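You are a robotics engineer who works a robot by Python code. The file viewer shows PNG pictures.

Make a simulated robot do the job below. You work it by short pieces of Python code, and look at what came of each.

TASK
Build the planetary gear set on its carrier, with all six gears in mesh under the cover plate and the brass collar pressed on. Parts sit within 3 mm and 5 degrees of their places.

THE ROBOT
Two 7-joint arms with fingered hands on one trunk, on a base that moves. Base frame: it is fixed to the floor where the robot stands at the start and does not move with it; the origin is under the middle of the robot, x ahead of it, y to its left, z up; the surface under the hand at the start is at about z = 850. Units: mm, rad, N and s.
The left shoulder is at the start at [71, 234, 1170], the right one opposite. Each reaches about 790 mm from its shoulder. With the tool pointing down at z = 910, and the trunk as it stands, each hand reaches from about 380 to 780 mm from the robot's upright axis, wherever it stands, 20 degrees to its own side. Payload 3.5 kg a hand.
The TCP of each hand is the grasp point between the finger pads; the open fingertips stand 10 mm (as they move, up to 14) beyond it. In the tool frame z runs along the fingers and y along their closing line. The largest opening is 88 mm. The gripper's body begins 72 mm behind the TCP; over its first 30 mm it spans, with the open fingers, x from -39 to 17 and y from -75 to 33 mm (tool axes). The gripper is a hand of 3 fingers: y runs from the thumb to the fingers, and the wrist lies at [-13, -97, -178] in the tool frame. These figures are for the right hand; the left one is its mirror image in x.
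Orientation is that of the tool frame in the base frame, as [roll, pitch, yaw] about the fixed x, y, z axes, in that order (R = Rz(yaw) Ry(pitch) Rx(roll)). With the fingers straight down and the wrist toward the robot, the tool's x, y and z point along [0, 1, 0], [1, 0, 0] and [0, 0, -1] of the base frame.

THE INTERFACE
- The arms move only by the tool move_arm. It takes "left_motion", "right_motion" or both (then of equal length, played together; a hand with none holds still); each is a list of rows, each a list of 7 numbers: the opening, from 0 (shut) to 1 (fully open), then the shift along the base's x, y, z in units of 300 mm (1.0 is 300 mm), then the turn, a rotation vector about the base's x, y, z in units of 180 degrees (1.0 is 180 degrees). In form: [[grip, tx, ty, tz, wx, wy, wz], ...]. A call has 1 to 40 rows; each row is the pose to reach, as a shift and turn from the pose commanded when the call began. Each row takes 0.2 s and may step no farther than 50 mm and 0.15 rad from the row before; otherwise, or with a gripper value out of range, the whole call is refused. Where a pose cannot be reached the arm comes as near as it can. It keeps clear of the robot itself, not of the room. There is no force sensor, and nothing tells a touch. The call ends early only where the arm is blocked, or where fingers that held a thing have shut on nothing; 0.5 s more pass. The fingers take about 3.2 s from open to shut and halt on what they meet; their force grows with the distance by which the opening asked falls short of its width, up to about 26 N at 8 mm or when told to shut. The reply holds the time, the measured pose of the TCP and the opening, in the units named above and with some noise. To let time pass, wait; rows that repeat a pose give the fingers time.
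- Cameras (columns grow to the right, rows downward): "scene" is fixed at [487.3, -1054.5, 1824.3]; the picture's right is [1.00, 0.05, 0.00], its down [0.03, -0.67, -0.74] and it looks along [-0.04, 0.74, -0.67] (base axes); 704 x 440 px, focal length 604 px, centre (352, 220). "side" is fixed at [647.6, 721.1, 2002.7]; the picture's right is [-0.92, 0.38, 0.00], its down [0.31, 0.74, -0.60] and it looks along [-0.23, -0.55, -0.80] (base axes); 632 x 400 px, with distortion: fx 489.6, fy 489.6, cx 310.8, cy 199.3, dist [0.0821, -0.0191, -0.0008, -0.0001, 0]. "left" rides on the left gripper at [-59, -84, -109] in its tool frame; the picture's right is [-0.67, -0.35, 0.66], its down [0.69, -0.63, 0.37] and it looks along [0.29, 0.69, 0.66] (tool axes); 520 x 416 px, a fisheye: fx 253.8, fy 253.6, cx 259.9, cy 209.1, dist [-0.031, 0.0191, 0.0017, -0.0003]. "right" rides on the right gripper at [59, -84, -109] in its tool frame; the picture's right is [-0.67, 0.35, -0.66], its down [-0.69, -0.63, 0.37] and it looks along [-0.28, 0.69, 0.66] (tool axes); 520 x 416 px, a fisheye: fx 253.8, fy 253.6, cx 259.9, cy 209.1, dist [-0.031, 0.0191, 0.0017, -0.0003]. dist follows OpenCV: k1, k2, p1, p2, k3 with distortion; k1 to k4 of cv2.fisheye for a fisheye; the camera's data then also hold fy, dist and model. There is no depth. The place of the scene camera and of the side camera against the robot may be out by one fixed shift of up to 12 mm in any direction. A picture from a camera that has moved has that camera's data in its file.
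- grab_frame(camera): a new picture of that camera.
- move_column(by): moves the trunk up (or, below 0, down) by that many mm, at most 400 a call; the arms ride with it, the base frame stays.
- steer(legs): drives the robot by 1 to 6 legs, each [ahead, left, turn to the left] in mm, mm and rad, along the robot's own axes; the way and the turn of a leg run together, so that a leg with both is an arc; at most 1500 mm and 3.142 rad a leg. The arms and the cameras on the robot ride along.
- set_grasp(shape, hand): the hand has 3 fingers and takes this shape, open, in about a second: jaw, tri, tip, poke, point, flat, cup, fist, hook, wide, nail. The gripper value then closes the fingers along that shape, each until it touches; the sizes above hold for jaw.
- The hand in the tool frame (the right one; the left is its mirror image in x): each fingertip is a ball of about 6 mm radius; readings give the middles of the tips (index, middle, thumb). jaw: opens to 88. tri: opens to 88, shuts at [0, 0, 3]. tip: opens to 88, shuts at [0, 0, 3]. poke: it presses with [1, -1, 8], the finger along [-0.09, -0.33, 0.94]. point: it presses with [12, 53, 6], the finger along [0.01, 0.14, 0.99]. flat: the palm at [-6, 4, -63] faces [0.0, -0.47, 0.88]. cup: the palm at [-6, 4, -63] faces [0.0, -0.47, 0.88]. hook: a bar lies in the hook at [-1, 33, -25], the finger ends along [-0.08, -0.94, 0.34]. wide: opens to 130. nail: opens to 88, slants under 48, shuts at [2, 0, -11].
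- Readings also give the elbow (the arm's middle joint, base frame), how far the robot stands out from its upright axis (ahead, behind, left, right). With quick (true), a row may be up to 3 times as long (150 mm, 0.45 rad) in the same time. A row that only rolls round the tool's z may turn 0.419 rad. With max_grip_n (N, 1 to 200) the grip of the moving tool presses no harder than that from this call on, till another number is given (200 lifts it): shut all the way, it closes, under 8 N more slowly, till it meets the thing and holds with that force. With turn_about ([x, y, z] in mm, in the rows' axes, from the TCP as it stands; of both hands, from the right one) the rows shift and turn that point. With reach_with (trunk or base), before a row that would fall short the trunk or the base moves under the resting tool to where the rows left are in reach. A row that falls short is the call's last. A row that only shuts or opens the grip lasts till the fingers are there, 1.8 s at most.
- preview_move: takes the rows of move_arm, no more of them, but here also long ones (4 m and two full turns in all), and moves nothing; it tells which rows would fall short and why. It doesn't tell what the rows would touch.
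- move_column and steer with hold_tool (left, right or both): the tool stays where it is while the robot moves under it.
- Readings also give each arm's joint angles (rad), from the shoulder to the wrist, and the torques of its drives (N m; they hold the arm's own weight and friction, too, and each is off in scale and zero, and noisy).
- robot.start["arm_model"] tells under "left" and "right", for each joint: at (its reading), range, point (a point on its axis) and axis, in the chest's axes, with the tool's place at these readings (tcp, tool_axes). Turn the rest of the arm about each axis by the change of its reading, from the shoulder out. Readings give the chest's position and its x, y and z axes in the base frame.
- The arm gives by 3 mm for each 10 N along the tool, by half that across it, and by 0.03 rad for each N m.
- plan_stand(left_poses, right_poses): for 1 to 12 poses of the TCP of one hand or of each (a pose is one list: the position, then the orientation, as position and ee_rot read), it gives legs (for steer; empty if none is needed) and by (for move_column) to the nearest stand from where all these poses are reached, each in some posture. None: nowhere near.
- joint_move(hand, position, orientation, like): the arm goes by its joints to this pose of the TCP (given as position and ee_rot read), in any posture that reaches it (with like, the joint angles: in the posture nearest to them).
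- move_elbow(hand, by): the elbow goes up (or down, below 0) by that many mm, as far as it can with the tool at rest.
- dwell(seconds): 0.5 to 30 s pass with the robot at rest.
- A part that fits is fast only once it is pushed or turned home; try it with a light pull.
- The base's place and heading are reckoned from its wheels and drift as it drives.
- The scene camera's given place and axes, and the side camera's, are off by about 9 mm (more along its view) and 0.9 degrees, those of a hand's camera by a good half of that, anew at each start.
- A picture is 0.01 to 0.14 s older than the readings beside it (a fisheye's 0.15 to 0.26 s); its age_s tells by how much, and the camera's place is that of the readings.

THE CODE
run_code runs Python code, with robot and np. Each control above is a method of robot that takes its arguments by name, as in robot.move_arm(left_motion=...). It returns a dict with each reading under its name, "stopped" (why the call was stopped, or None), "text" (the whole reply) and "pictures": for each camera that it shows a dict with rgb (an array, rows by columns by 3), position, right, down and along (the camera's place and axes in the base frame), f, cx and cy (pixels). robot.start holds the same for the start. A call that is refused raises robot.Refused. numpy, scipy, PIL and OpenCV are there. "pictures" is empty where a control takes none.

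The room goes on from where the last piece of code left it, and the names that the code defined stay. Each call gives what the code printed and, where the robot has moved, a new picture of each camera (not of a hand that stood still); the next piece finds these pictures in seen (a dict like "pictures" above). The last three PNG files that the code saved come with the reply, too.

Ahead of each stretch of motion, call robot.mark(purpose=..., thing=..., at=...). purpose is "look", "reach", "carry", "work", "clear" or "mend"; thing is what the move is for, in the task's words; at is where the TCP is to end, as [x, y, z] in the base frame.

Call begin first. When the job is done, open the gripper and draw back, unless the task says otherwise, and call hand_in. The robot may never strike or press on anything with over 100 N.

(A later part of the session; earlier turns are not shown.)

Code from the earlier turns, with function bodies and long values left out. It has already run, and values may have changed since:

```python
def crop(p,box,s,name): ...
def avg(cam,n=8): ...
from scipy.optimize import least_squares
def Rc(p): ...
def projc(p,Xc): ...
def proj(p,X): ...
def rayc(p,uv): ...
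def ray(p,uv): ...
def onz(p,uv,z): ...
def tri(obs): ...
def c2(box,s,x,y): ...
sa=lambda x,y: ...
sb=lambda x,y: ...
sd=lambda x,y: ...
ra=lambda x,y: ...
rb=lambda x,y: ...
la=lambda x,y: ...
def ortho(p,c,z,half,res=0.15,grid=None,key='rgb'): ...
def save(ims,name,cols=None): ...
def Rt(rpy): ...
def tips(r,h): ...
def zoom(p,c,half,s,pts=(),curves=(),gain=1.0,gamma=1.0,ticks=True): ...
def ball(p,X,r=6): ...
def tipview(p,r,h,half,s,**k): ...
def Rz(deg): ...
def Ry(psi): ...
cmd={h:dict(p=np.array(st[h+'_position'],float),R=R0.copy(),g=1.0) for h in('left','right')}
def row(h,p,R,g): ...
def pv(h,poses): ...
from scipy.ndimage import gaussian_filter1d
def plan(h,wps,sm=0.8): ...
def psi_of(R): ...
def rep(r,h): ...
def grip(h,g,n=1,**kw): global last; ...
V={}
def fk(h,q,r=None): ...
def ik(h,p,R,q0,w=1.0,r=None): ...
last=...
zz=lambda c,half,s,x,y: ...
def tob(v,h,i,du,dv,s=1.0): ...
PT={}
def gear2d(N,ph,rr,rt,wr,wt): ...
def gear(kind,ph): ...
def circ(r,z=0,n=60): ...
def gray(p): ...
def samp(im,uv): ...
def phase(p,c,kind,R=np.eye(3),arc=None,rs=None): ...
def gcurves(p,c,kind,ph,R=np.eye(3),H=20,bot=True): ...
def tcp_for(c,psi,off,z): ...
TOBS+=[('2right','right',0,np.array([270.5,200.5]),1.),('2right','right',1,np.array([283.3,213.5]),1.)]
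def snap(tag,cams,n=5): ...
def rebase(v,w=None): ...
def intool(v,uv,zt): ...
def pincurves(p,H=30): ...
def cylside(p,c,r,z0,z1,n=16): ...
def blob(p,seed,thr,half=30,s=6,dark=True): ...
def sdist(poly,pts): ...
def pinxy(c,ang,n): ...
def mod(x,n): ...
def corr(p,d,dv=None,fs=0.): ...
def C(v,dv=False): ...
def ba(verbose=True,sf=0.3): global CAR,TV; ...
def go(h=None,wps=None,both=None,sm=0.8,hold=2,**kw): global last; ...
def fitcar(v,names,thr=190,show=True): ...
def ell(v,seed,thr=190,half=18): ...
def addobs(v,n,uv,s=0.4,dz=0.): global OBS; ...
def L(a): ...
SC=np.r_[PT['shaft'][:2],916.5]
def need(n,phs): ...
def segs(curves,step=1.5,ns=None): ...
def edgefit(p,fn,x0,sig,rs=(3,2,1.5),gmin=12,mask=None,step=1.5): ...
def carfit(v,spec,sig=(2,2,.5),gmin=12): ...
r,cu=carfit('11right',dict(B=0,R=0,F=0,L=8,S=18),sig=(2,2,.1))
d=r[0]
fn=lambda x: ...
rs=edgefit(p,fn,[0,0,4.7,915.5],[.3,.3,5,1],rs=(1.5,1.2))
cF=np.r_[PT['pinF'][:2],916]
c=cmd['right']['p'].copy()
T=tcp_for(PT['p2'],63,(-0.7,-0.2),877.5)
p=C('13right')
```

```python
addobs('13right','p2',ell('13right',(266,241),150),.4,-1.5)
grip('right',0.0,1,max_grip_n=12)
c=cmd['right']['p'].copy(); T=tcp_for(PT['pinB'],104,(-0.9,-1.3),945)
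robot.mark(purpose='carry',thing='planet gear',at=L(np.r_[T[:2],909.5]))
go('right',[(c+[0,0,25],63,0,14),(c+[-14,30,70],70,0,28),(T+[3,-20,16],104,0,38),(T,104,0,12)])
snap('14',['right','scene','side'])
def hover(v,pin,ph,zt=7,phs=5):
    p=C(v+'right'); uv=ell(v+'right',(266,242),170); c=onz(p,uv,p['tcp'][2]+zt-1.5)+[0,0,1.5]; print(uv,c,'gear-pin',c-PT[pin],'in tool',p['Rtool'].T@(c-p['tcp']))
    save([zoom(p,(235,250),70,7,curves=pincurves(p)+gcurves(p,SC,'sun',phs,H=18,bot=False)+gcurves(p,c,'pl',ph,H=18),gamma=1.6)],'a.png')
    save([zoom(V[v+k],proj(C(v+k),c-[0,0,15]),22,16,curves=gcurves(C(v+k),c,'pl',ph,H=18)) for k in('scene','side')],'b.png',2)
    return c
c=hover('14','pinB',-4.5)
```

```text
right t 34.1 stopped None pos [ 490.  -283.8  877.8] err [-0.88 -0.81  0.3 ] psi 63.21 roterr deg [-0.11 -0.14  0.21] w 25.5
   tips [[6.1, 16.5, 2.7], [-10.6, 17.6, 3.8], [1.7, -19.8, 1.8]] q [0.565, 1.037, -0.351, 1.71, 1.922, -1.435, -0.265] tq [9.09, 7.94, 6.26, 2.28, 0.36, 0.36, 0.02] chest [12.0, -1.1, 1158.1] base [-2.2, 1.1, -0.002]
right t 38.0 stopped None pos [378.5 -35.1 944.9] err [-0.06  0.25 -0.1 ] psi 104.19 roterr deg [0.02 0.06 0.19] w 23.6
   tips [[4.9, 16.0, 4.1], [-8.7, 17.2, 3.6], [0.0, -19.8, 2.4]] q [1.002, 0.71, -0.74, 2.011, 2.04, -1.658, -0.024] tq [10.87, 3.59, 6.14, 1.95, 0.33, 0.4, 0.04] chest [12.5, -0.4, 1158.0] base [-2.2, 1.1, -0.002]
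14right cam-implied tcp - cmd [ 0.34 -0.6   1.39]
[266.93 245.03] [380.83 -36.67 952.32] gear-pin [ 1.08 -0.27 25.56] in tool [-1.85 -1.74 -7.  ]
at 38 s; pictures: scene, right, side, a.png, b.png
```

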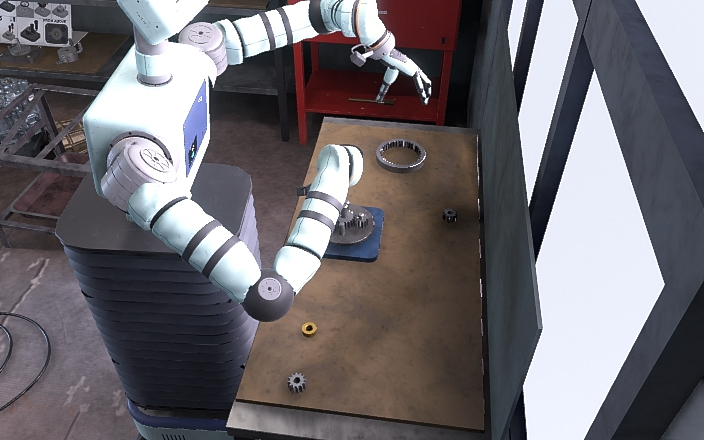

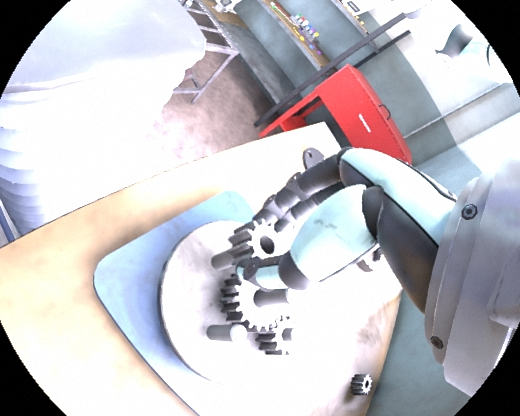

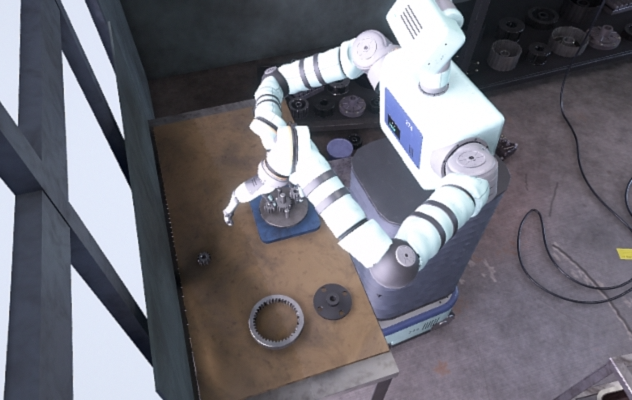

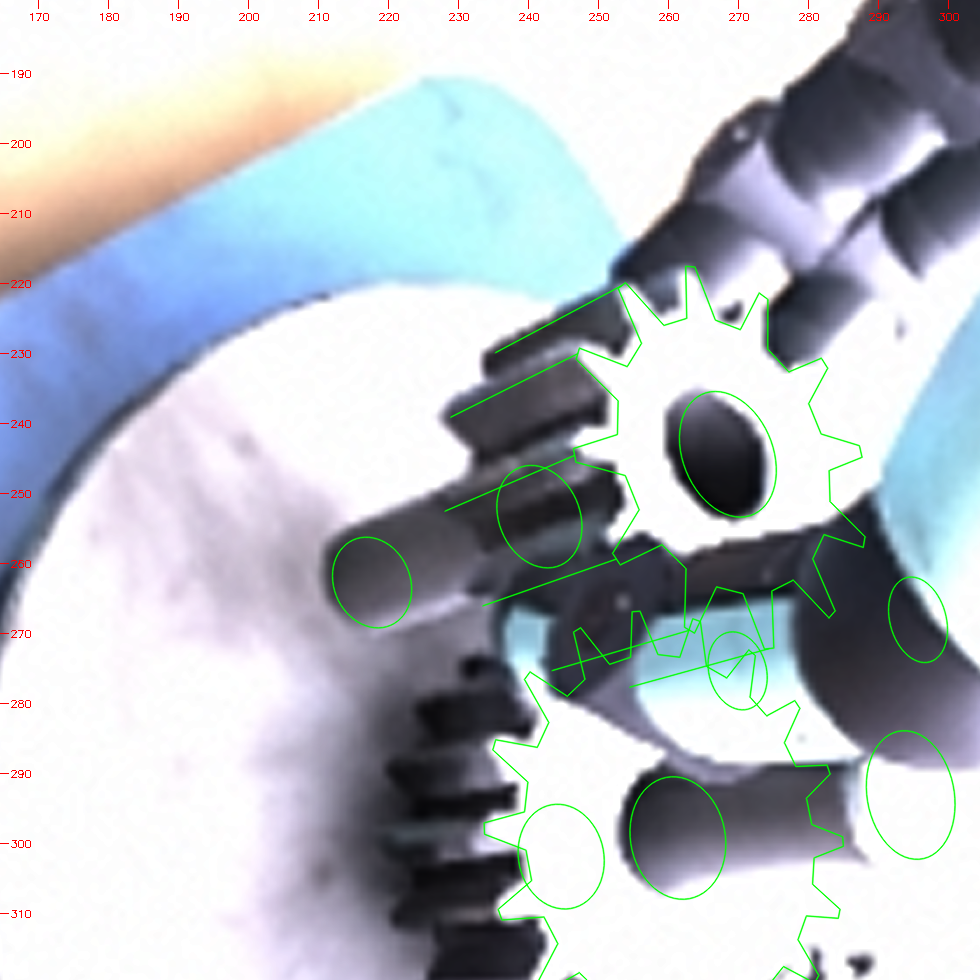

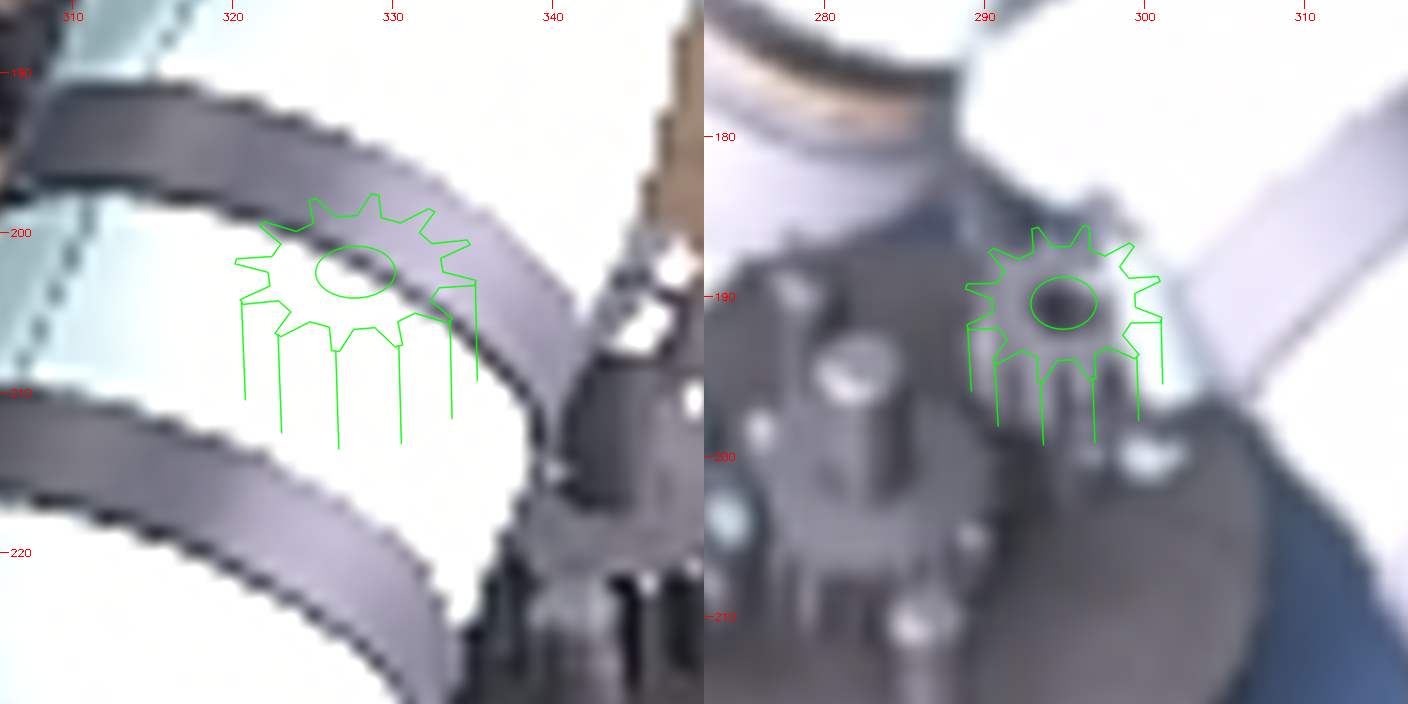

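```python
for sz in(.01,2): r,cu=carfit('14right',dict(B=0,R=0,S=18),sig=(2,2,sz)); print(r,'gear minus pin',c[:2]-PT['pinB'][:2]-r[0][:2])
p=C('14right'); print('p4',onz(p,ell('14right',proj(p,PT['p4']-[0,0,1.5]),170,8),883),PT['p4'])
print(tri([(p,ell('14right',(266,242),170)),(C('14side'),np.array([294.5,190.7]))]))
```

```text
(array([-1.43, -0.19, -0.  ]), 0.46, 153, 199) gear minus pin [ 2.51 -0.08]
(array([-1.28,  0.05, -0.51]), 0.48, 156, 199) gear minus pin [ 2.36 -0.32]
p4 [659.41  23.6  883.  ] [661.9   24.67 884.5 ]
(array([381.38, -37.08, 951.02]), [array([0.4, 1. ]), array([ 0.2, -0. ])])
at 38 s; pictures: none, as the robot has not moved
```

```python
T=cmd['right']['p']+[-2.1,0.3,0]
go('right',[(np.r_[T[:2],942],None,0,3),(np.r_[T[:2],934],None,0,5),(np.r_[T[:2],909.5],None,0,6)],sm=0.5)
snap('15',['right','scene','side'])
p=C('15right'); cB=np.r_[PT['pinB'][:2],916]
save([zoom(p,(262,262),60,7,curves=gcurves(p,SC,'sun',5,H=18,bot=False)+gcurves(p,cB,'pl',-4.5,H=18),gamma=1.6),zoom(V['15side'],(288,200),22,16,curves=gcurves(C('15side'),cB,'pl',-4,H=18))],'a.png')
```

```text
right t 40.1 stopped None pos [376.3 -34.4 911.5] err [-0.16  0.65  2.  ] psi 104.19 roterr deg [ 0.05 -0.05  0.19] w 23.8
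   tips [[4.9, 16.0, 4.1], [-9.8, 18.3, 3.0], [0.0, -19.8, 2.4]] q [0.916, 0.675, -0.747, 1.995, 1.955, -1.646, -0.082] tq [8.92, 2.63, 3.84, 2.26, 0.62, 0.18, 0.08] chest [12.7, -0.3, 1158.0] base [-2.2, 1.1, -0.002]
15right cam-implied tcp - cmd [ 0.11 -1.58  1.83]
at 40 s; pictures: scene, right, side, a.png
```

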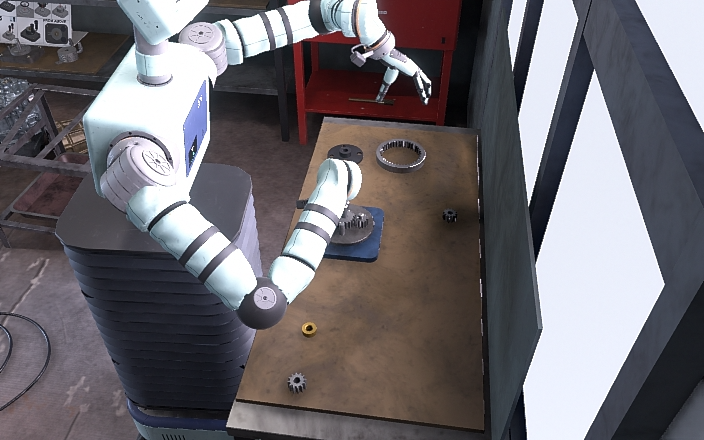

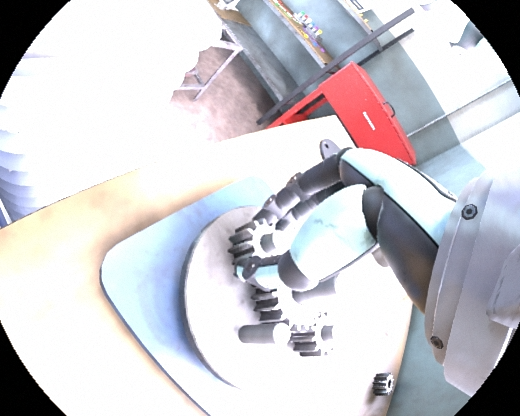

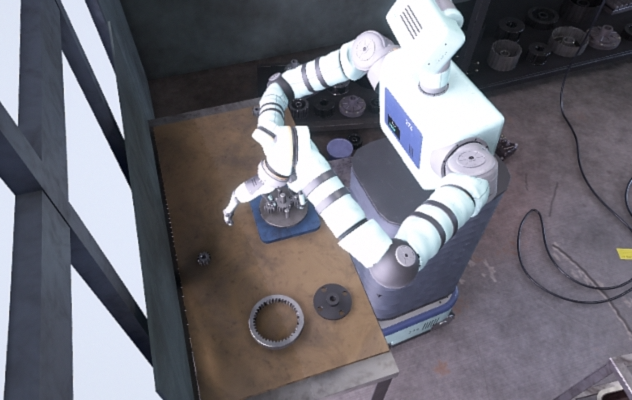

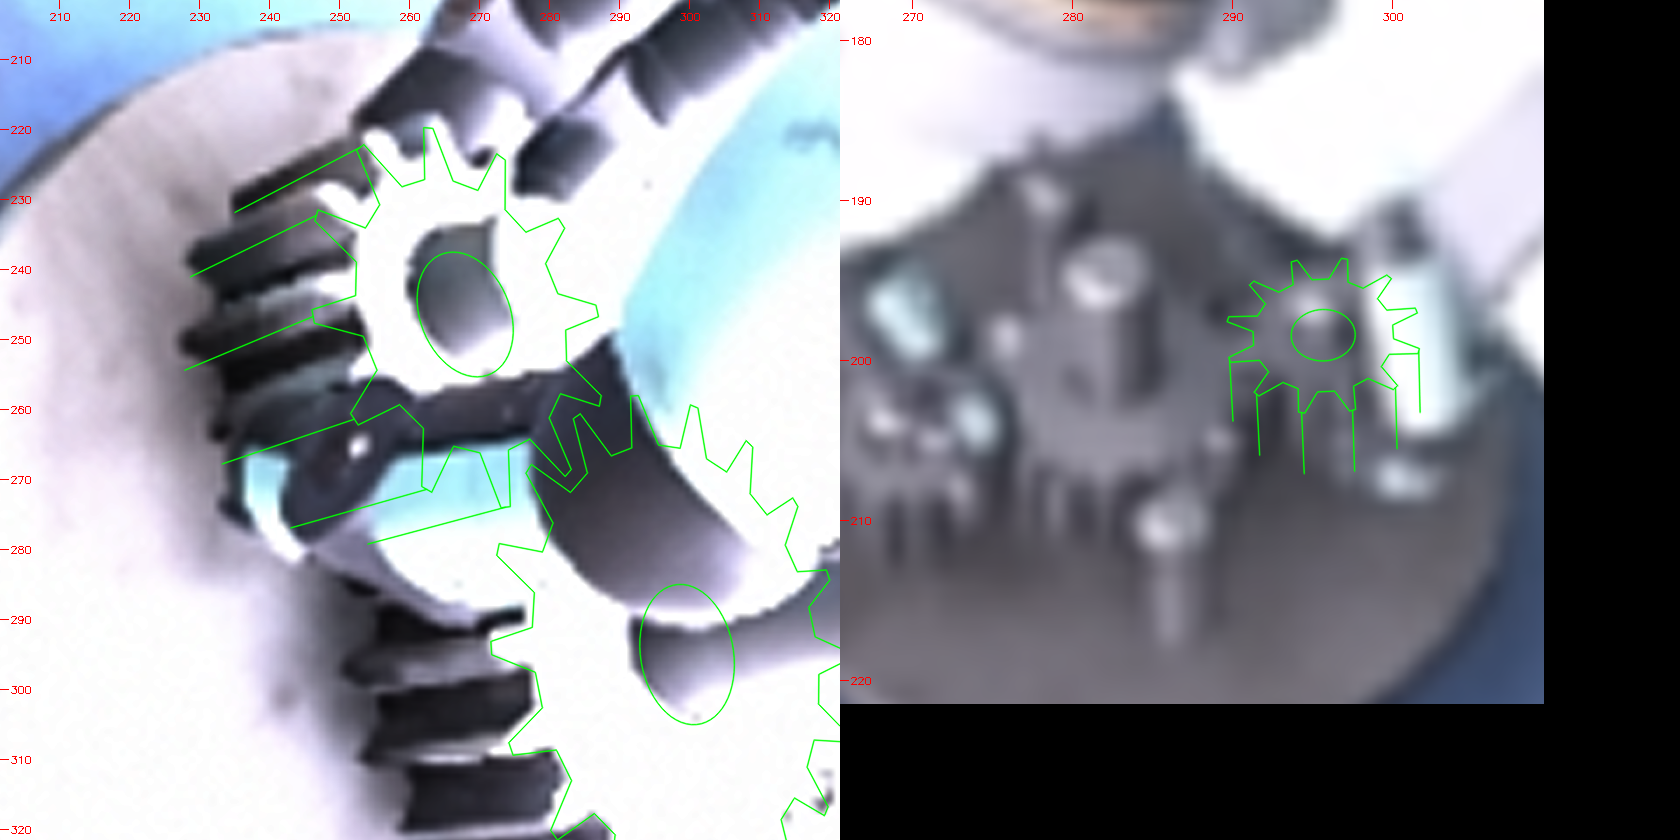

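```python
c=cmd['right']['p'].copy(); T=tcp_for(PT['p3'],29.3,(-0.7,-0.2),877.5); TL=tcp_for(PT['p4'],-29.3,(0.7,-0.2),877.5)
print(pv('right',[(c+[0,0,55],104),(T+[0,0,55],29),(T,29),(T+[0,0,80],29),((414,-77,965),-1),((414,-77,909),-1)]))
robot.mark(purpose='clear',thing='planet gear',at=L(np.r_[c[:2],960]))
grip('right',0.48)
robot.mark(purpose='reach',thing='planet gear',at=L(T))
go(both={'right':[(c+[0,0,30],None,None,16),(c+[-4,-12,54],None,None,24),(T+[0,8,55],29.3,0.54,40),(T+[0,0,25],29.3,0.54,22),(T,29.3,0.54,13)],
         'left':[(TL+[-8,5,85],-29.3,0.6,18),(TL+[0,0,50],-29.3,0.58,10)]})
snap('16',['right','left','scene','side'])
p=C('16right'); q=C('16left')
print([phase(C(v),SC,'sun') for v in('16scene','16side')],[phase(C(v),cB,'pl') for v in('16scene','16side')],phase(p,PT['p3'],'pl'))
save([zoom(p,(255,245),50,8,proj(p,tips(last,'right')),gcurves(p,PT['p3'],'pl',12.2,H=18),gamma=1.6),zoom(V['16scene'],(344,215),26,15)],'a.png')
save([zoom(q,(285,255),70,7,proj(q,tips(last,'left')),gcurves(q,PT['p4'],'pl',-12.3,H=18),gamma=.8)],'b.png')
```

```text
ok
right t 41.3 stopped None pos [377.1 -34.8 909.5] err [0.64 0.25 0.  ] psi 104.19 roterr deg [0.02 0.06 0.19] w 40.5
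   tips [[5.8, 26.6, 3.0], [-9.4, 26.9, 3.1], [-0.7, -28.4, 2.2]] q [0.915, 0.675, -0.749, 1.995, 1.953, -1.646, -0.084] tq [10.7, 3.27, 5.37, 2.15, 0.33, 0.34, 0.02] chest [12.3, -0.3, 1158.0] base [-2.2, 1.1, -0.002]
right t 46.2 stopped None pos [ 357.5 -446.1  878. ] err [ 0.21 -1.03  0.5 ] psi 29.46 roterr deg [ 0.02 -0.03  0.16] w 46.4
   tips [[5.7, 28.8, 2.7], [-9.0, 29.5, 4.3], [-0.3, -29.9, 2.3]] q [-0.332, 1.129, 0.4, 2.005, 1.799, -1.239, -0.087] tq [1.01, 9.08, 5.97, 1.86, 0.24, 0.31, 0.04] chest [11.7, -0.7, 1157.6] base [-2.2, 1.1, -0.002]
left t 46.2 stopped None pos [661.2  23.7 927.5] err [-0.53 -0.26  0.  ] psi -29.32 roterr deg [-0.04 -0.08 -0.02] w 51.9
   tips [[-5.1, 30.7, 3.6], [9.4, 32.1, 3.7], [0.1, -32.6, 3.4]] q [1.325, 0.407, -0.822, 1.056, 1.276, -1.297, 0.646] tq [12.05, 5.76, 5.01, 1.08, 0.04, -0.04, 0.1] chest [11.7, -0.7, 1157.6] base [-2.2, 1.1, -0.002]
16right cam-implied tcp - cmd [ 0.82 -1.72  1.55]
16left cam-implied tcp - cmd [ 0.4  -0.41  2.6 ]
[(np.float64(5.88), np.float64(7.0)), (np.float64(4.89), np.float64(1.6))] [(np.float64(-9.57), np.float64(6.4)), (np.float64(-6.76), np.float64(1.2))] (np.float64(10.61), np.float64(6.1))
at 46 s; pictures: scene, right, left, side, a.png, b.png
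```

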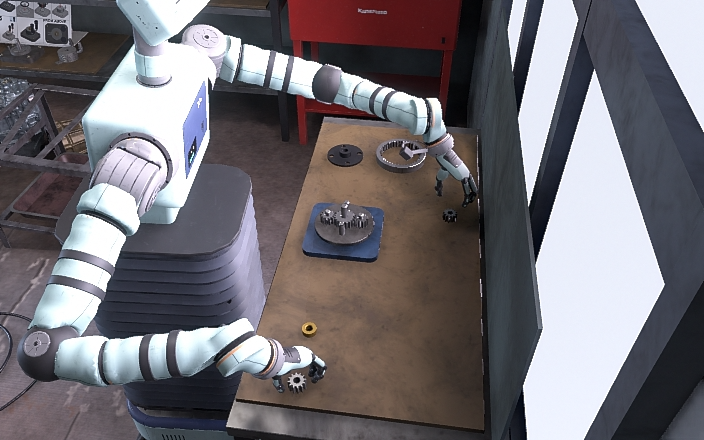

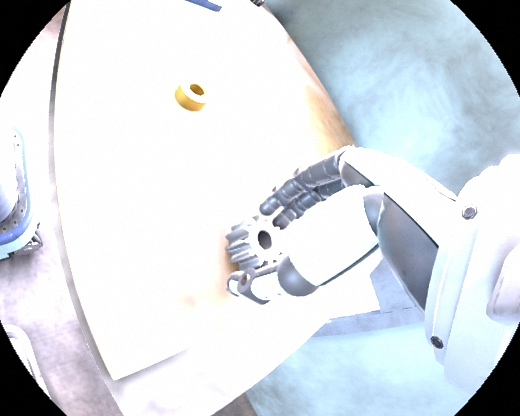

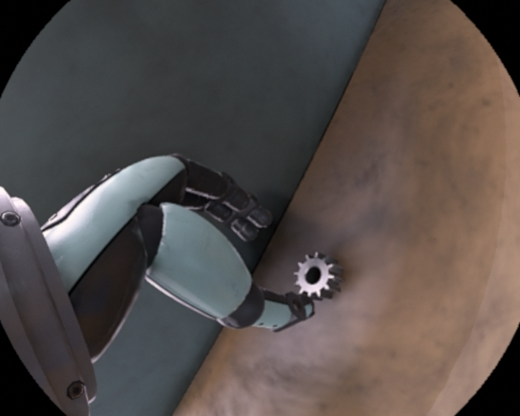

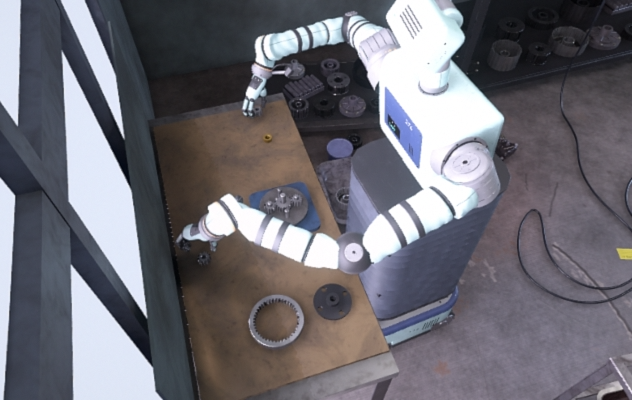

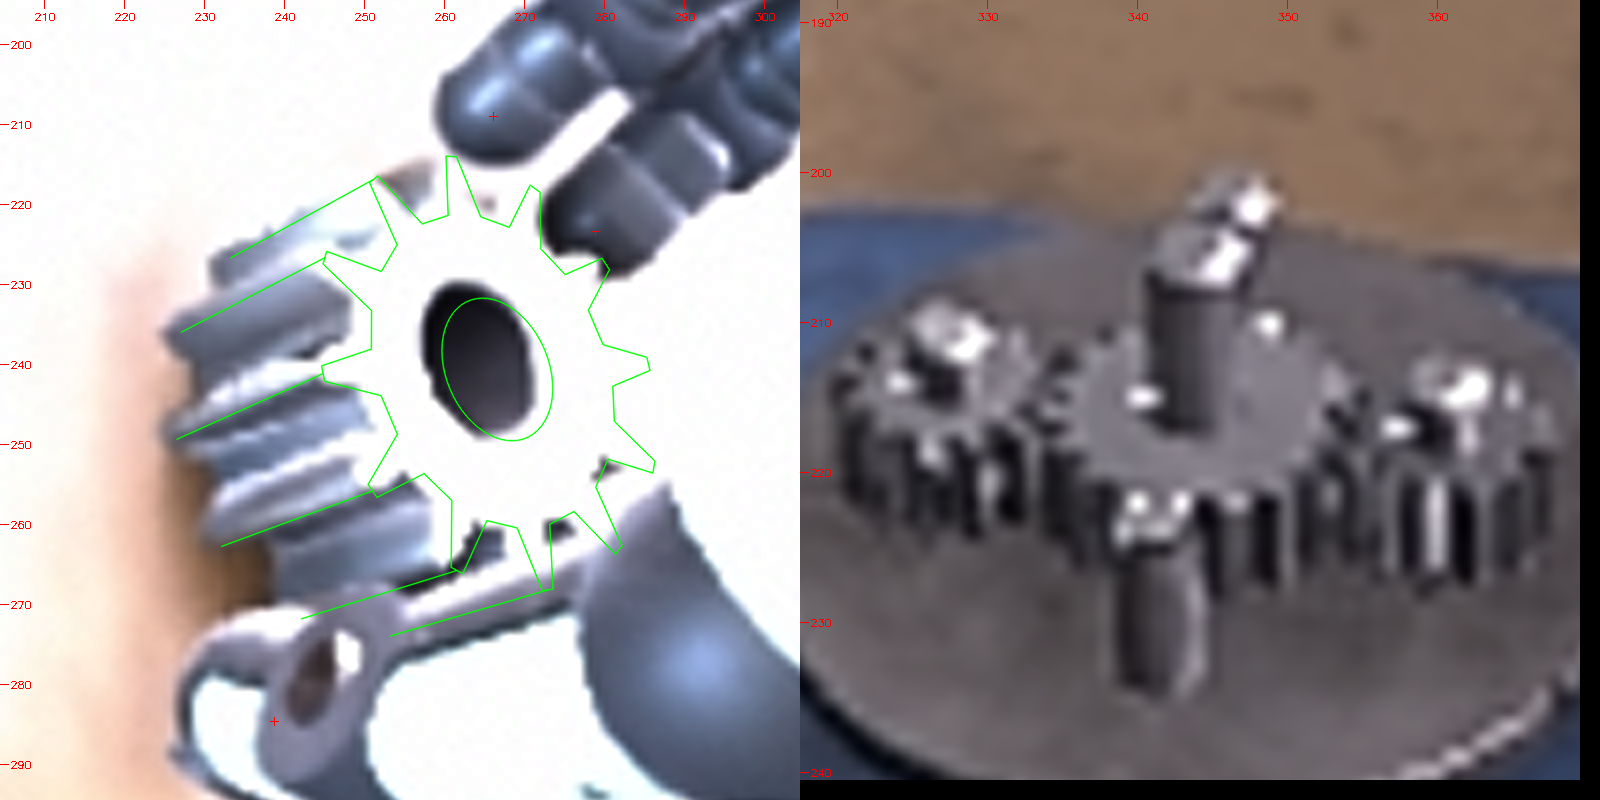

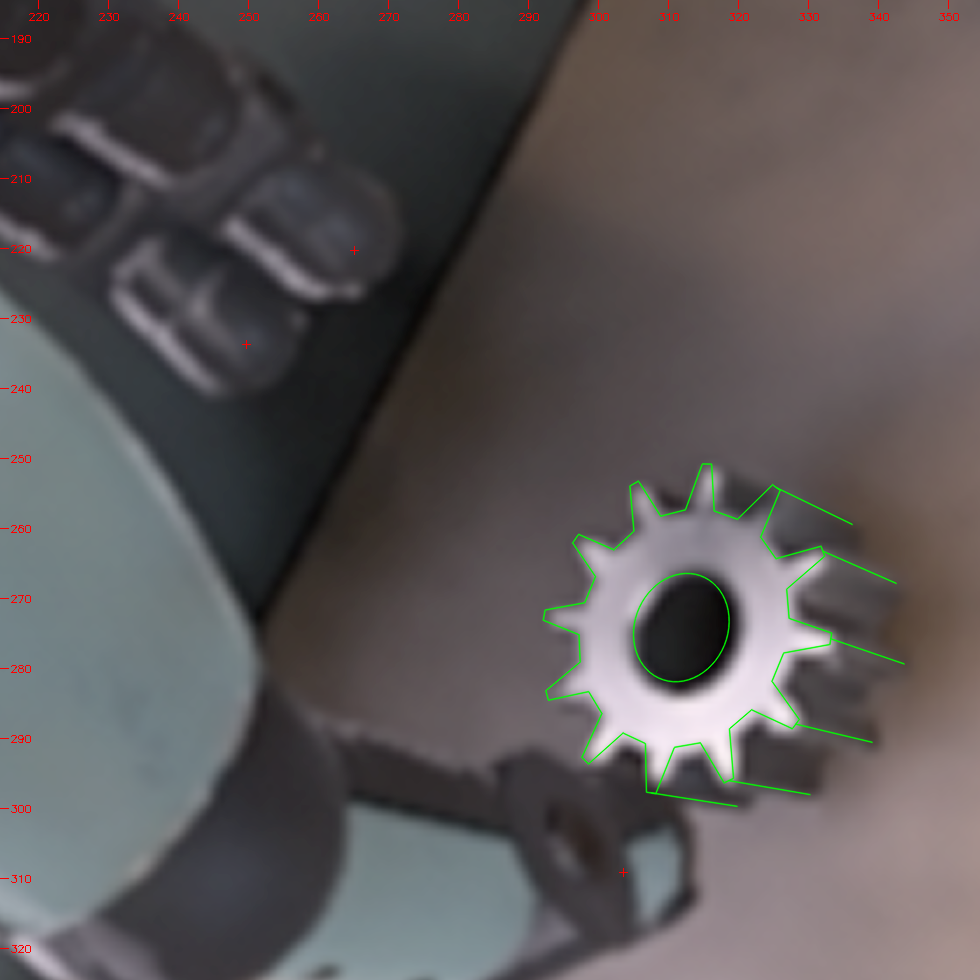

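```python
addobs('16right','p3',ell('16right',(264,240),150),.4,-1.5)
addobs('16left','p4',(312.3,274.6),.4,0)
TOBS+=[('16left','left',0,np.array([263.5,218.5]),1.2),('16left','left',1,np.array([248.5,232.5]),1.2),('16right','right',0,np.array([266.7,207]),1.2),('16right','right',1,np.array([279.7,221]),1.2)]
grip('right',0.0,1,max_grip_n=12)
c=cmd['right']['p'].copy(); T=tcp_for(PT['pinR'],-1,(-1.0,-1.3),945)
robot.mark(purpose='carry',thing='planet gear',at=L(np.r_[T[:2],910]))
go('right',[(c+[0,0,25],29.3,0,14),(c+[8,30,70],27,0,28),(T+[0,-20,16],-1,0,38),(T,-1,0,12)])
snap('17',['right','scene','side'])
c=hover('17','pinR',10.5)
for sz in(.01,2): r,cu=carfit('17right',dict(B=19,R=0,L=0,S=19),sig=(2,2,sz)); print(r,'gear minus pin',c[:2]-PT['pinR'][:2]-r[0][:2])
```

```text
right t 47.9 stopped None pos [ 357.5 -446.1  877.9] err [ 0.21 -1.03  0.4 ] psi 29.46 roterr deg [ 0.02 -0.03  0.16] w 24.5
   tips [[6.2, 18.2, 3.7], [-9.9, 16.2, 3.2], [0.2, -19.5, 2.6]] q [-0.332, 1.129, 0.4, 2.005, 1.799, -1.239, -0.089] tq [1.55, 8.83, 6.22, 1.98, 0.21, 0.36, 0.03] chest [11.7, -0.8, 1157.6] base [-2.2, 1.1, -0.002]
right t 51.7 stopped None pos [413.2 -74.8 943.4] err [-2.08  1.13 -1.6 ] psi -1.02 roterr deg [ 0.11  0.02 -0.02] w 23.3
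   tips [[6.2, 18.2, 3.7], [-9.9, 17.5, 3.8], [-0.1, -19.0, 2.2]] q [1.157, 0.738, -1.03, 2.307, 1.525, -2.337, 2.416] tq [10.09, 3.43, 6.09, 1.51, -0.43, -0.15, 0.0] chest [13.0, -1.2, 1158.5] base [-2.2, 1.1, -0.002]
17right cam-implied tcp - cmd [-0.14  0.08 -0.18]
[266.42 240.6 ] [415.25 -75.91 951.55] gear-pin [ 1.29  1.   24.8 ] in tool [-0.28  0.53 -7.  ]
(array([-0.69, -0.33, -0.  ]), 0.42, 193, 246) gear minus pin [1.97 1.33]
(array([-0.43, -0.34, -0.53]), 0.41, 193, 244) gear minus pin [1.72 1.34]
at 52 s; pictures: scene, right, side, a.png, b.png
```

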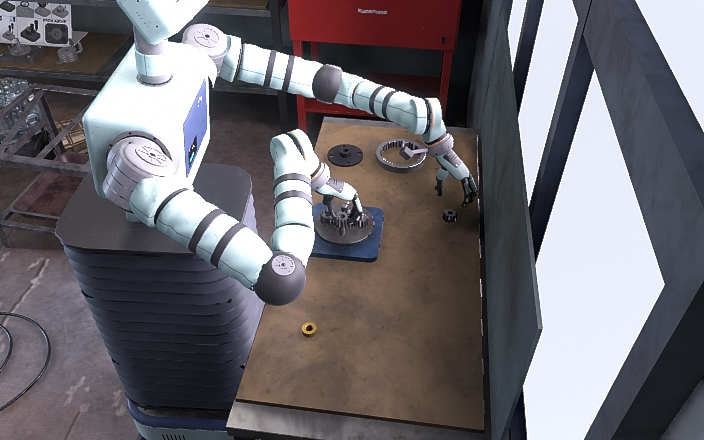

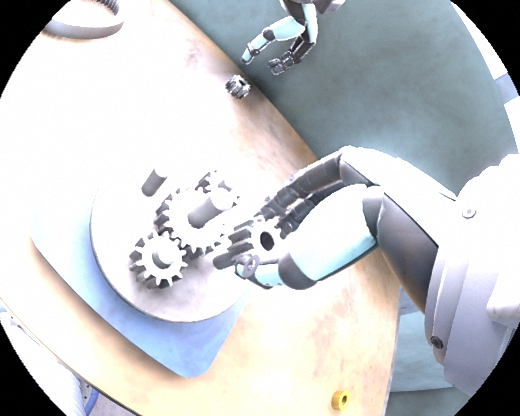

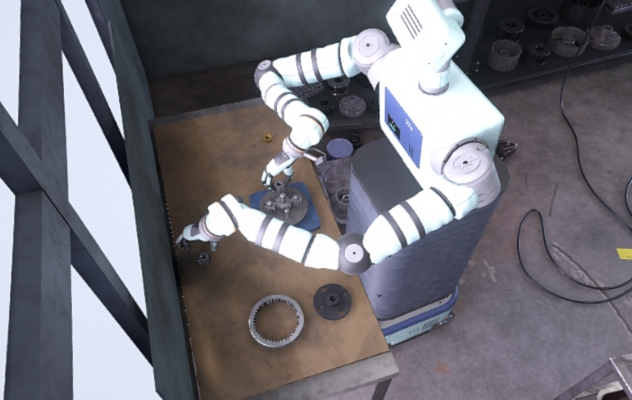

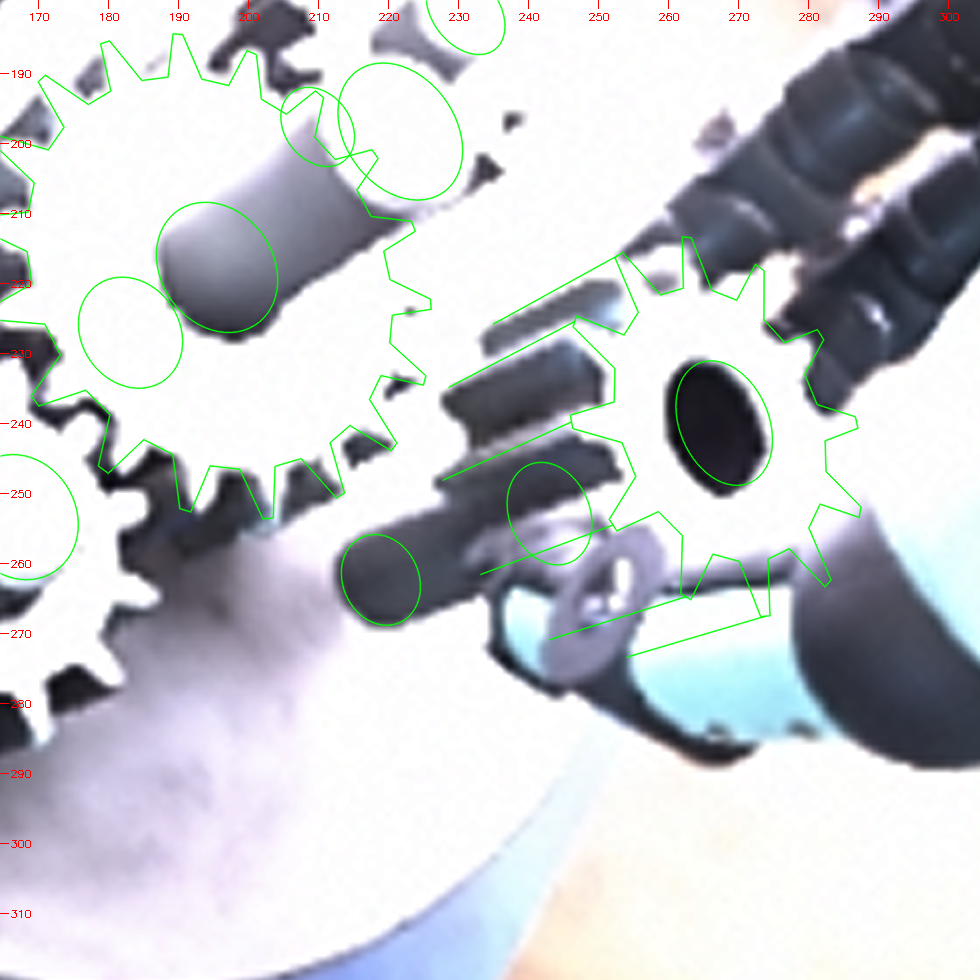

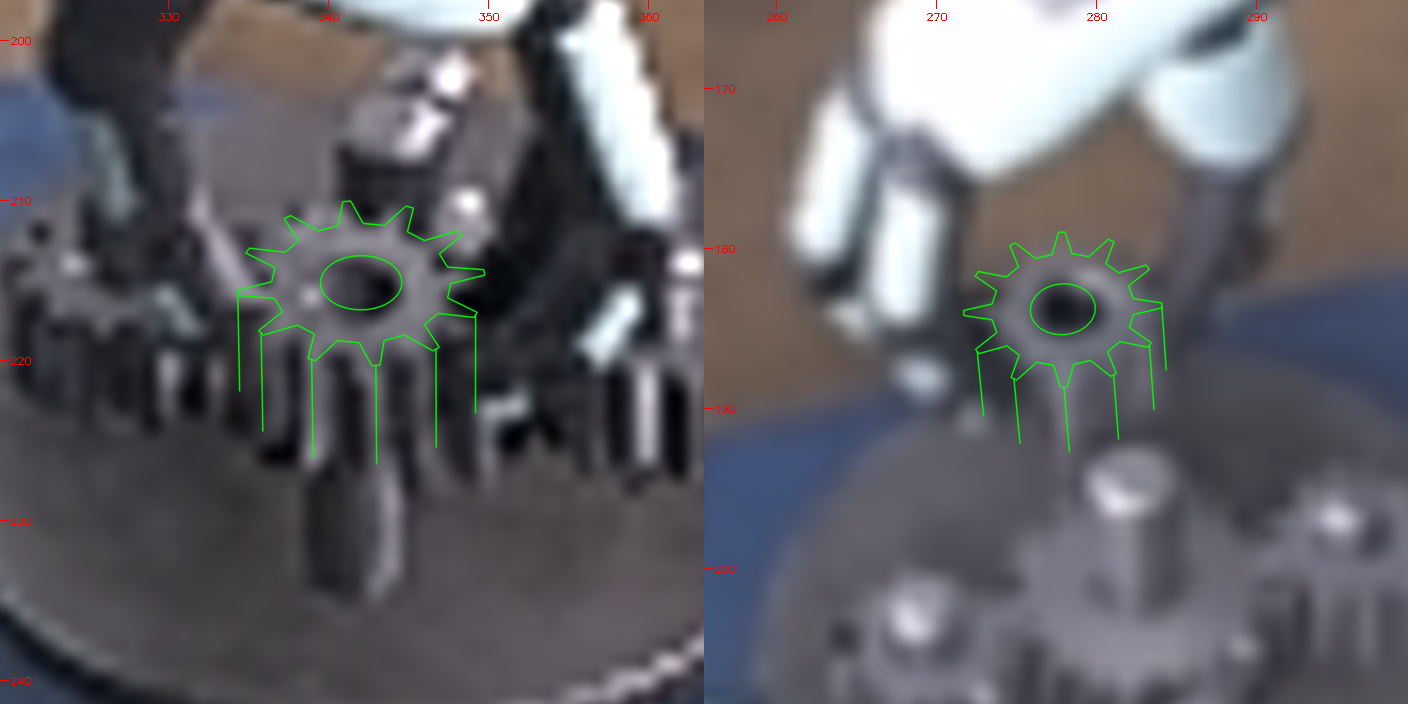

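```python
def addcar(v,d,names):
    p=C(v)
    for n in names: k='shaft' if n=='S' else 'pin'+n; addobs(v,k,proj(p,PT[k]+d),.4)
addcar('17right',r[0],'BRLS'); addcar('14right',np.array([-1.35,-.1,-.2]),'BRS'); addcar('11right',np.array([-.1,.4,-.6]),'BRFLS')
addobs('17right','g17',(266.42,240.6),.4,-1.5); addobs('17scene','g17',(342.1,215.6),.3,-.6); addobs('17side','g17',(277.9,183.8),.3,-.6)
T=cmd['right']['p']+[-1.6,-1.2,0]
go('right',[(np.r_[T[:2],942],None,0,3),(np.r_[T[:2],934],None,0,5),(np.r_[T[:2],910],None,0,6)],sm=0.5)
snap('18',['right','scene','side'])
p=C('18right'); cR=np.r_[PT['pinR'][:2],916.5]
save([zoom(p,(235,240),60,7,curves=gcurves(p,SC,'sun',5,H=18,bot=False)+gcurves(p,cR,'pl',10.5,H=18),gamma=1.6),zoom(V['18scene'],(342,222),26,16,curves=gcurves(C('18scene'),cR,'pl',10.5,H=18))],'a.png')
for v in('17right','14right'): addobs(v,'p4',ell(v,proj(C(v),PT['p4']-[0,0,1.5]),150,8),.5,-1.5)
ba()
```

```text
right t 53.8 stopped None pos [412.8 -76.6 911. ] err [-0.88  0.53  1.  ] psi -1.02 roterr deg [ 0.11 -0.09 -0.02] w 24.1
   tips [[6.2, 18.2, 3.7], [-9.7, 16.4, 3.2], [0.9, -19.0, 2.1]] q [1.054, 0.714, -1.047, 2.29, 1.368, -2.286, 2.34] tq [8.11, 3.33, 4.35, 1.32, 0.1, -0.05, -0.05] chest [12.7, -0.3, 1156.7] base [-2.2, 1.1, -0.002]
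18right cam-implied tcp - cmd [0.02 0.01 1.51]
  res 17right p4 [ 0.6  -0.97]
  res 1scene pinR [0.11 0.8 ]
  res 5right cov [-0.76 -0.07]
cost 32.238080474368275 n 174 tv [ 0.2   0.33 -0.13] carrier angle -4.836699534072171 0.1454786182408541
scene [-0.46 -2.78  4.51 -0.38 -0.03 -0.29] [2.82 2.83 3.77 0.12 0.13 0.1 ] f% -0.02 0.28
side [-1.24  1.76  4.82 -0.16  0.09 -0.13] [3.79 3.95 5.06 0.17 0.16 0.13] f% 0.03 0.29
left [-4.84 -1.31  7.46 -0.15  0.04  0.29] [1.28 0.94 1.87 0.21 0.26 0.19] f% 0.04 0.30
right [-2.47  6.12 -6.14 -0.26  0.02  0.48] [1.01 0.68 1.14 0.1  0.11 0.08] f% -0.13 0.20
col [ 365.8  -323.05  876.15] [0.64 0.71 1.82]
cov [400.32 258.89 884.36] [0.85 1.21 1.76]
g17 [415.34 -76.2  951.64] [0.55 0.52 1.53]
p1 [ 495.19 -205.49  884.02] [0.48 0.46 1.48]
p2 [ 491.42 -283.53  884.01] [0.47 0.47 1.48]
p3 [ 357.38 -445.42  883.99] [0.61 0.62 1.48]
p4 [661.36  24.67 883.95] [0.69 0.57 1.48]
pinB [379.21 -36.65 926.68] [0.4  0.4  1.47]
pinF [453.94 -42.97 926.68] [0.4  0.39 1.47]
pinL [419.74  -2.44 926.7 ] [0.42 0.38 1.47]
pinR [413.41 -77.18 926.67] [0.39 0.38 1.47]
shaft [416.58 -39.81 948.37] [0.4  0.38 1.46]
sun [ 590.34 -413.19  884.02] [0.63 0.59 1.48]
sun3 [ 590.65 -413.79  883.98] [0.66 0.6  1.48]
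sun4 [ 412.94  -36.99 1011.8 ] [0.7  0.49 1.57]
sun5 [416.18 -41.24 974.1 ] [0.67 0.47 1.56]
0left [-0.14  0.03 -0.22  0.01  0.02 -0.01]
0right [-0.29 -0.14 -0.35 -0.03  0.04 -0.02]
11right [-0.19 -0.    0.17 -0.    0.   -0.  ]
13right [ 0.03  0.44  0.25 -0.    0.    0.  ]
14right [ 0.55  0.24  0.18  0.   -0.01  0.02]
16left [ 0.02 -0.22 -0.01 -0.   -0.    0.  ]
16right [-0.08 -0.68 -0.06  0.   -0.    0.  ]
17right [ 0.31  0.06  0.48  0.03 -0.07 -0.01]
1right [ 0.26 -0.34 -0.48 -0.02 -0.01 -0.02]
3right [ 0.2   0.05  0.21 -0.    0.    0.  ]
4right [-0.56  1.08  0.08  0.02  0.02 -0.01]
5right [-0.15 -0.39 -0.37 -0.    0.02  0.03]
9right [-0.1   0.11  0.29  0.01 -0.   -0.01]
at 54 s; pictures: scene, right, side, a.png
```

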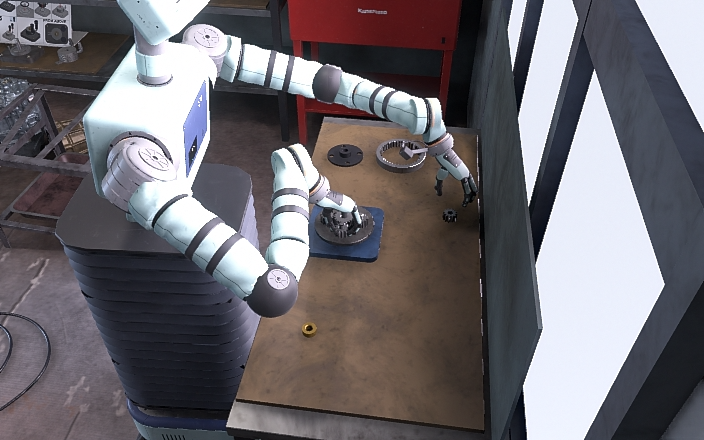

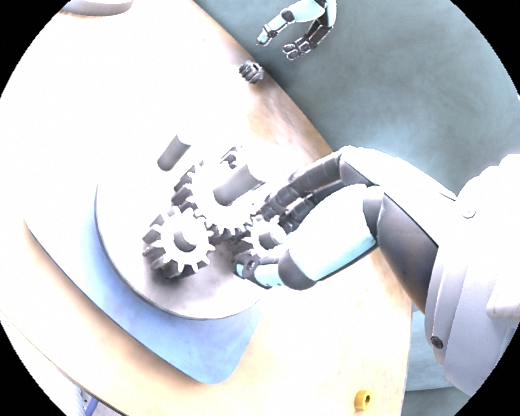

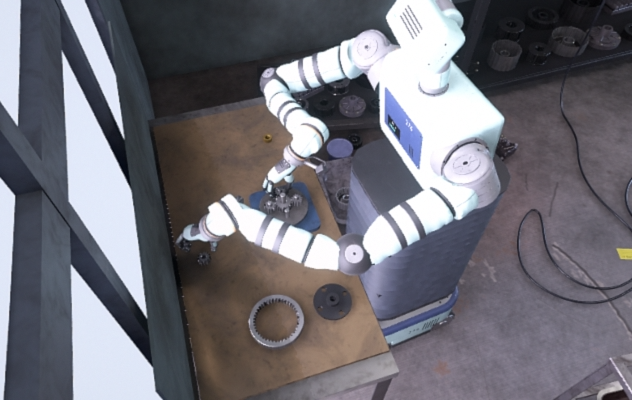

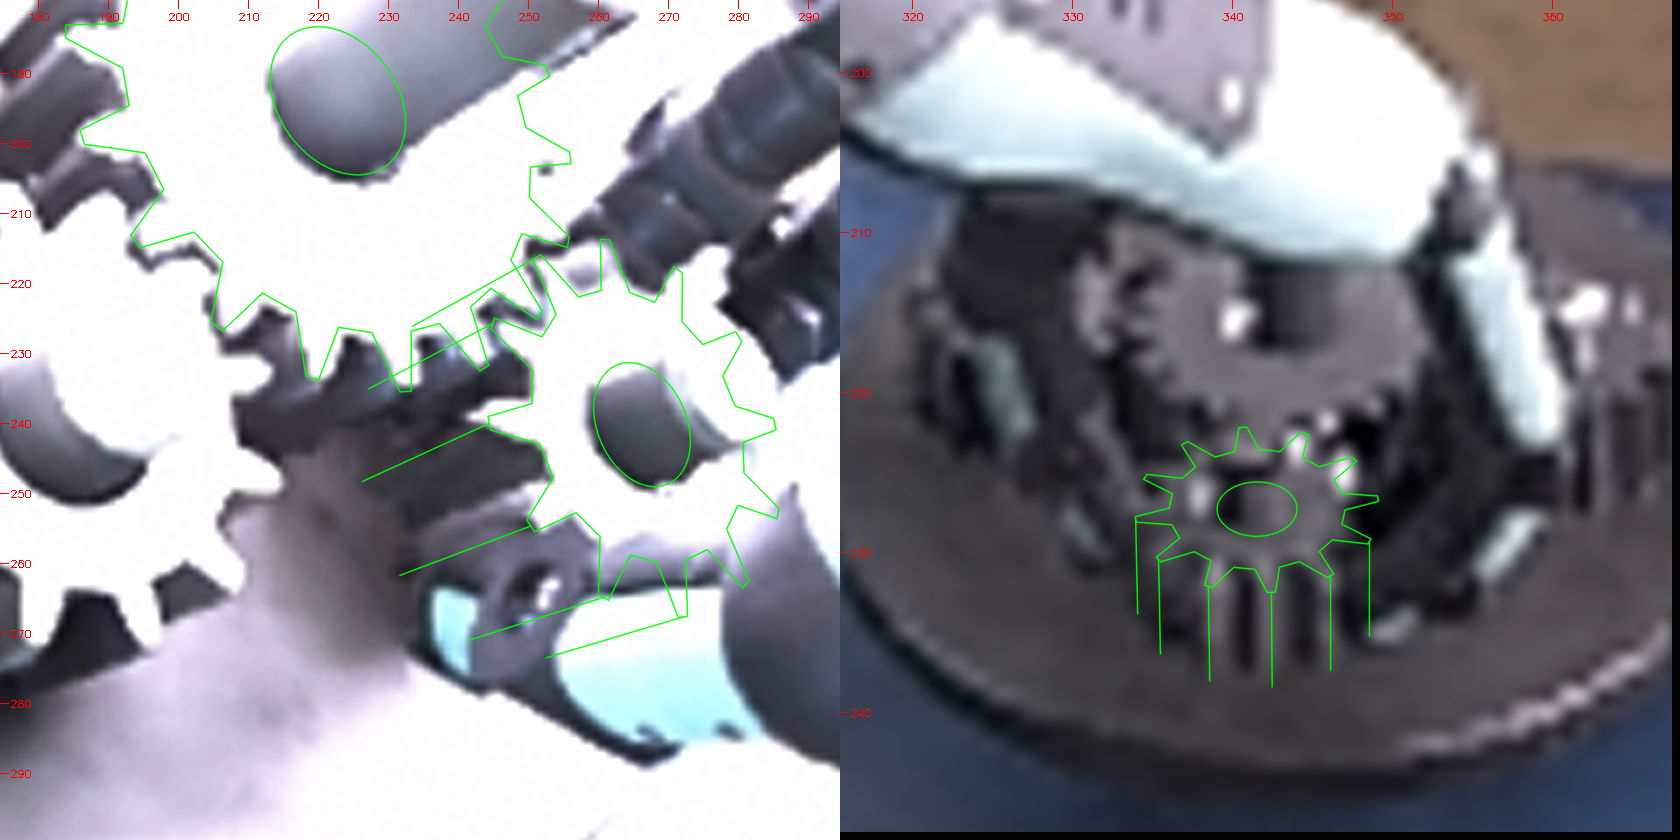

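```python
def multifit(items,x0,sig,rs=(2.5,1.5,1.2),gmin=5,step=1.5,show=False):
    """items: list of (cam dict, fn(x)->curves)"""
    x=np.array(x0,float); x0=x.copy()
    for rr in rs:
        D_=[]
        for p,fn in items:
            Pm,Nm,ns=segs(fn(x),step); d=np.arange(-rr-.5,rr+.51,.125); Q=Pm[:,None]+d[None,:,None]*Nm[:,None]
            v=np.stack([samp(p['f32'][...,i],Q) for i in range(3)],-1); g=np.linalg.norm(gaussian_filter1d(v,4,axis=1,order=1,mode='nearest')*8,axis=-1)/1.73
            k=g[:,4:-4].argmax(1)+4; gm=g[np.arange(len(k)),k]; ok=(gm>gmin)&(k>4)&(k<len(d)-5); D_.append((fn,ns,Q[np.arange(len(k)),k],Nm,ok))
        s=least_squares(lambda y:np.concatenate([(((segs(fn(y),step,ns)[0]-E)*Nm).sum(1))[ok] for fn,ns,E,Nm,ok in D_]+[0.5*(y-x0)/np.array(sig)]),x,loss='soft_l1',f_scale=.35); x=s.x
    return x,round(float(np.median(np.abs(s.fun))),2),[int(d[4].sum()) for d in D_]
def arc(p,c,r,z,a0,a1,n=24):
    d=p['position'][:2]-c[:2]; t=np.arctan2(d[1],d[0])+np.radians(np.linspace(a0,a1,n)); return proj(p,np.c_[c[0]+r*np.cos(t),c[1]+r*np.sin(t),np.full(n,z)])
def ringsil(p): return lambda x:[arc(p,x,x[3],x[2]-1,88,272),arc(p,x,x[3],x[2]-x[4]+1,-86,86)]
vs=['16side','16scene','4right','5right','0left']
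r=multifit([(C(v,1),ringsil(C(v,1))) for v in vs],[547,256.5,884,65,20],[3,3,.5,3,2]); print(r); RG=r[0]
for v in vs: print(v,multifit([(C(v,1),ringsil(C(v,1)))],RG,[3,3,.01,3,.01]),phase(C(v,1),RG[:3],'ring'))
save([zoom(C(v,1),proj(C(v,1),RG[:3]),42,7,curves=ringsil(C(v,1))(RG)) for v in('16side','16scene','5right','0left')],'a.png',2)
```

```text
(array([546.26, 257.54, 886.5 ,  64.38,  22.98]), 0.24, [68, 75, 58, 61, 105])
16side (array([545.3 , 254.74, 886.5 ,  62.5 ,  22.98]), 0.39, [89]) (np.float64(-3.29), np.float64(4.8))
16scene (array([546.26, 255.99, 886.5 ,  63.83,  22.98]), 0.18, [72]) (np.float64(-1.39), np.float64(0.7))
4right (array([546.34, 256.56, 886.5 ,  64.07,  22.98]), 0.08, [58]) (np.float64(-3.94), np.float64(0.0))
5right (array([546.56, 257.09, 886.5 ,  64.12,  22.98]), 0.06, [61]) (np.float64(-4.13), np.float64(0.1))
0left (array([545.99, 258.09, 886.5 ,  64.47,  22.98]), 0.09, [106]) (np.float64(-3.53), np.float64(6.3))
at 54 s; pictures: a.png
```

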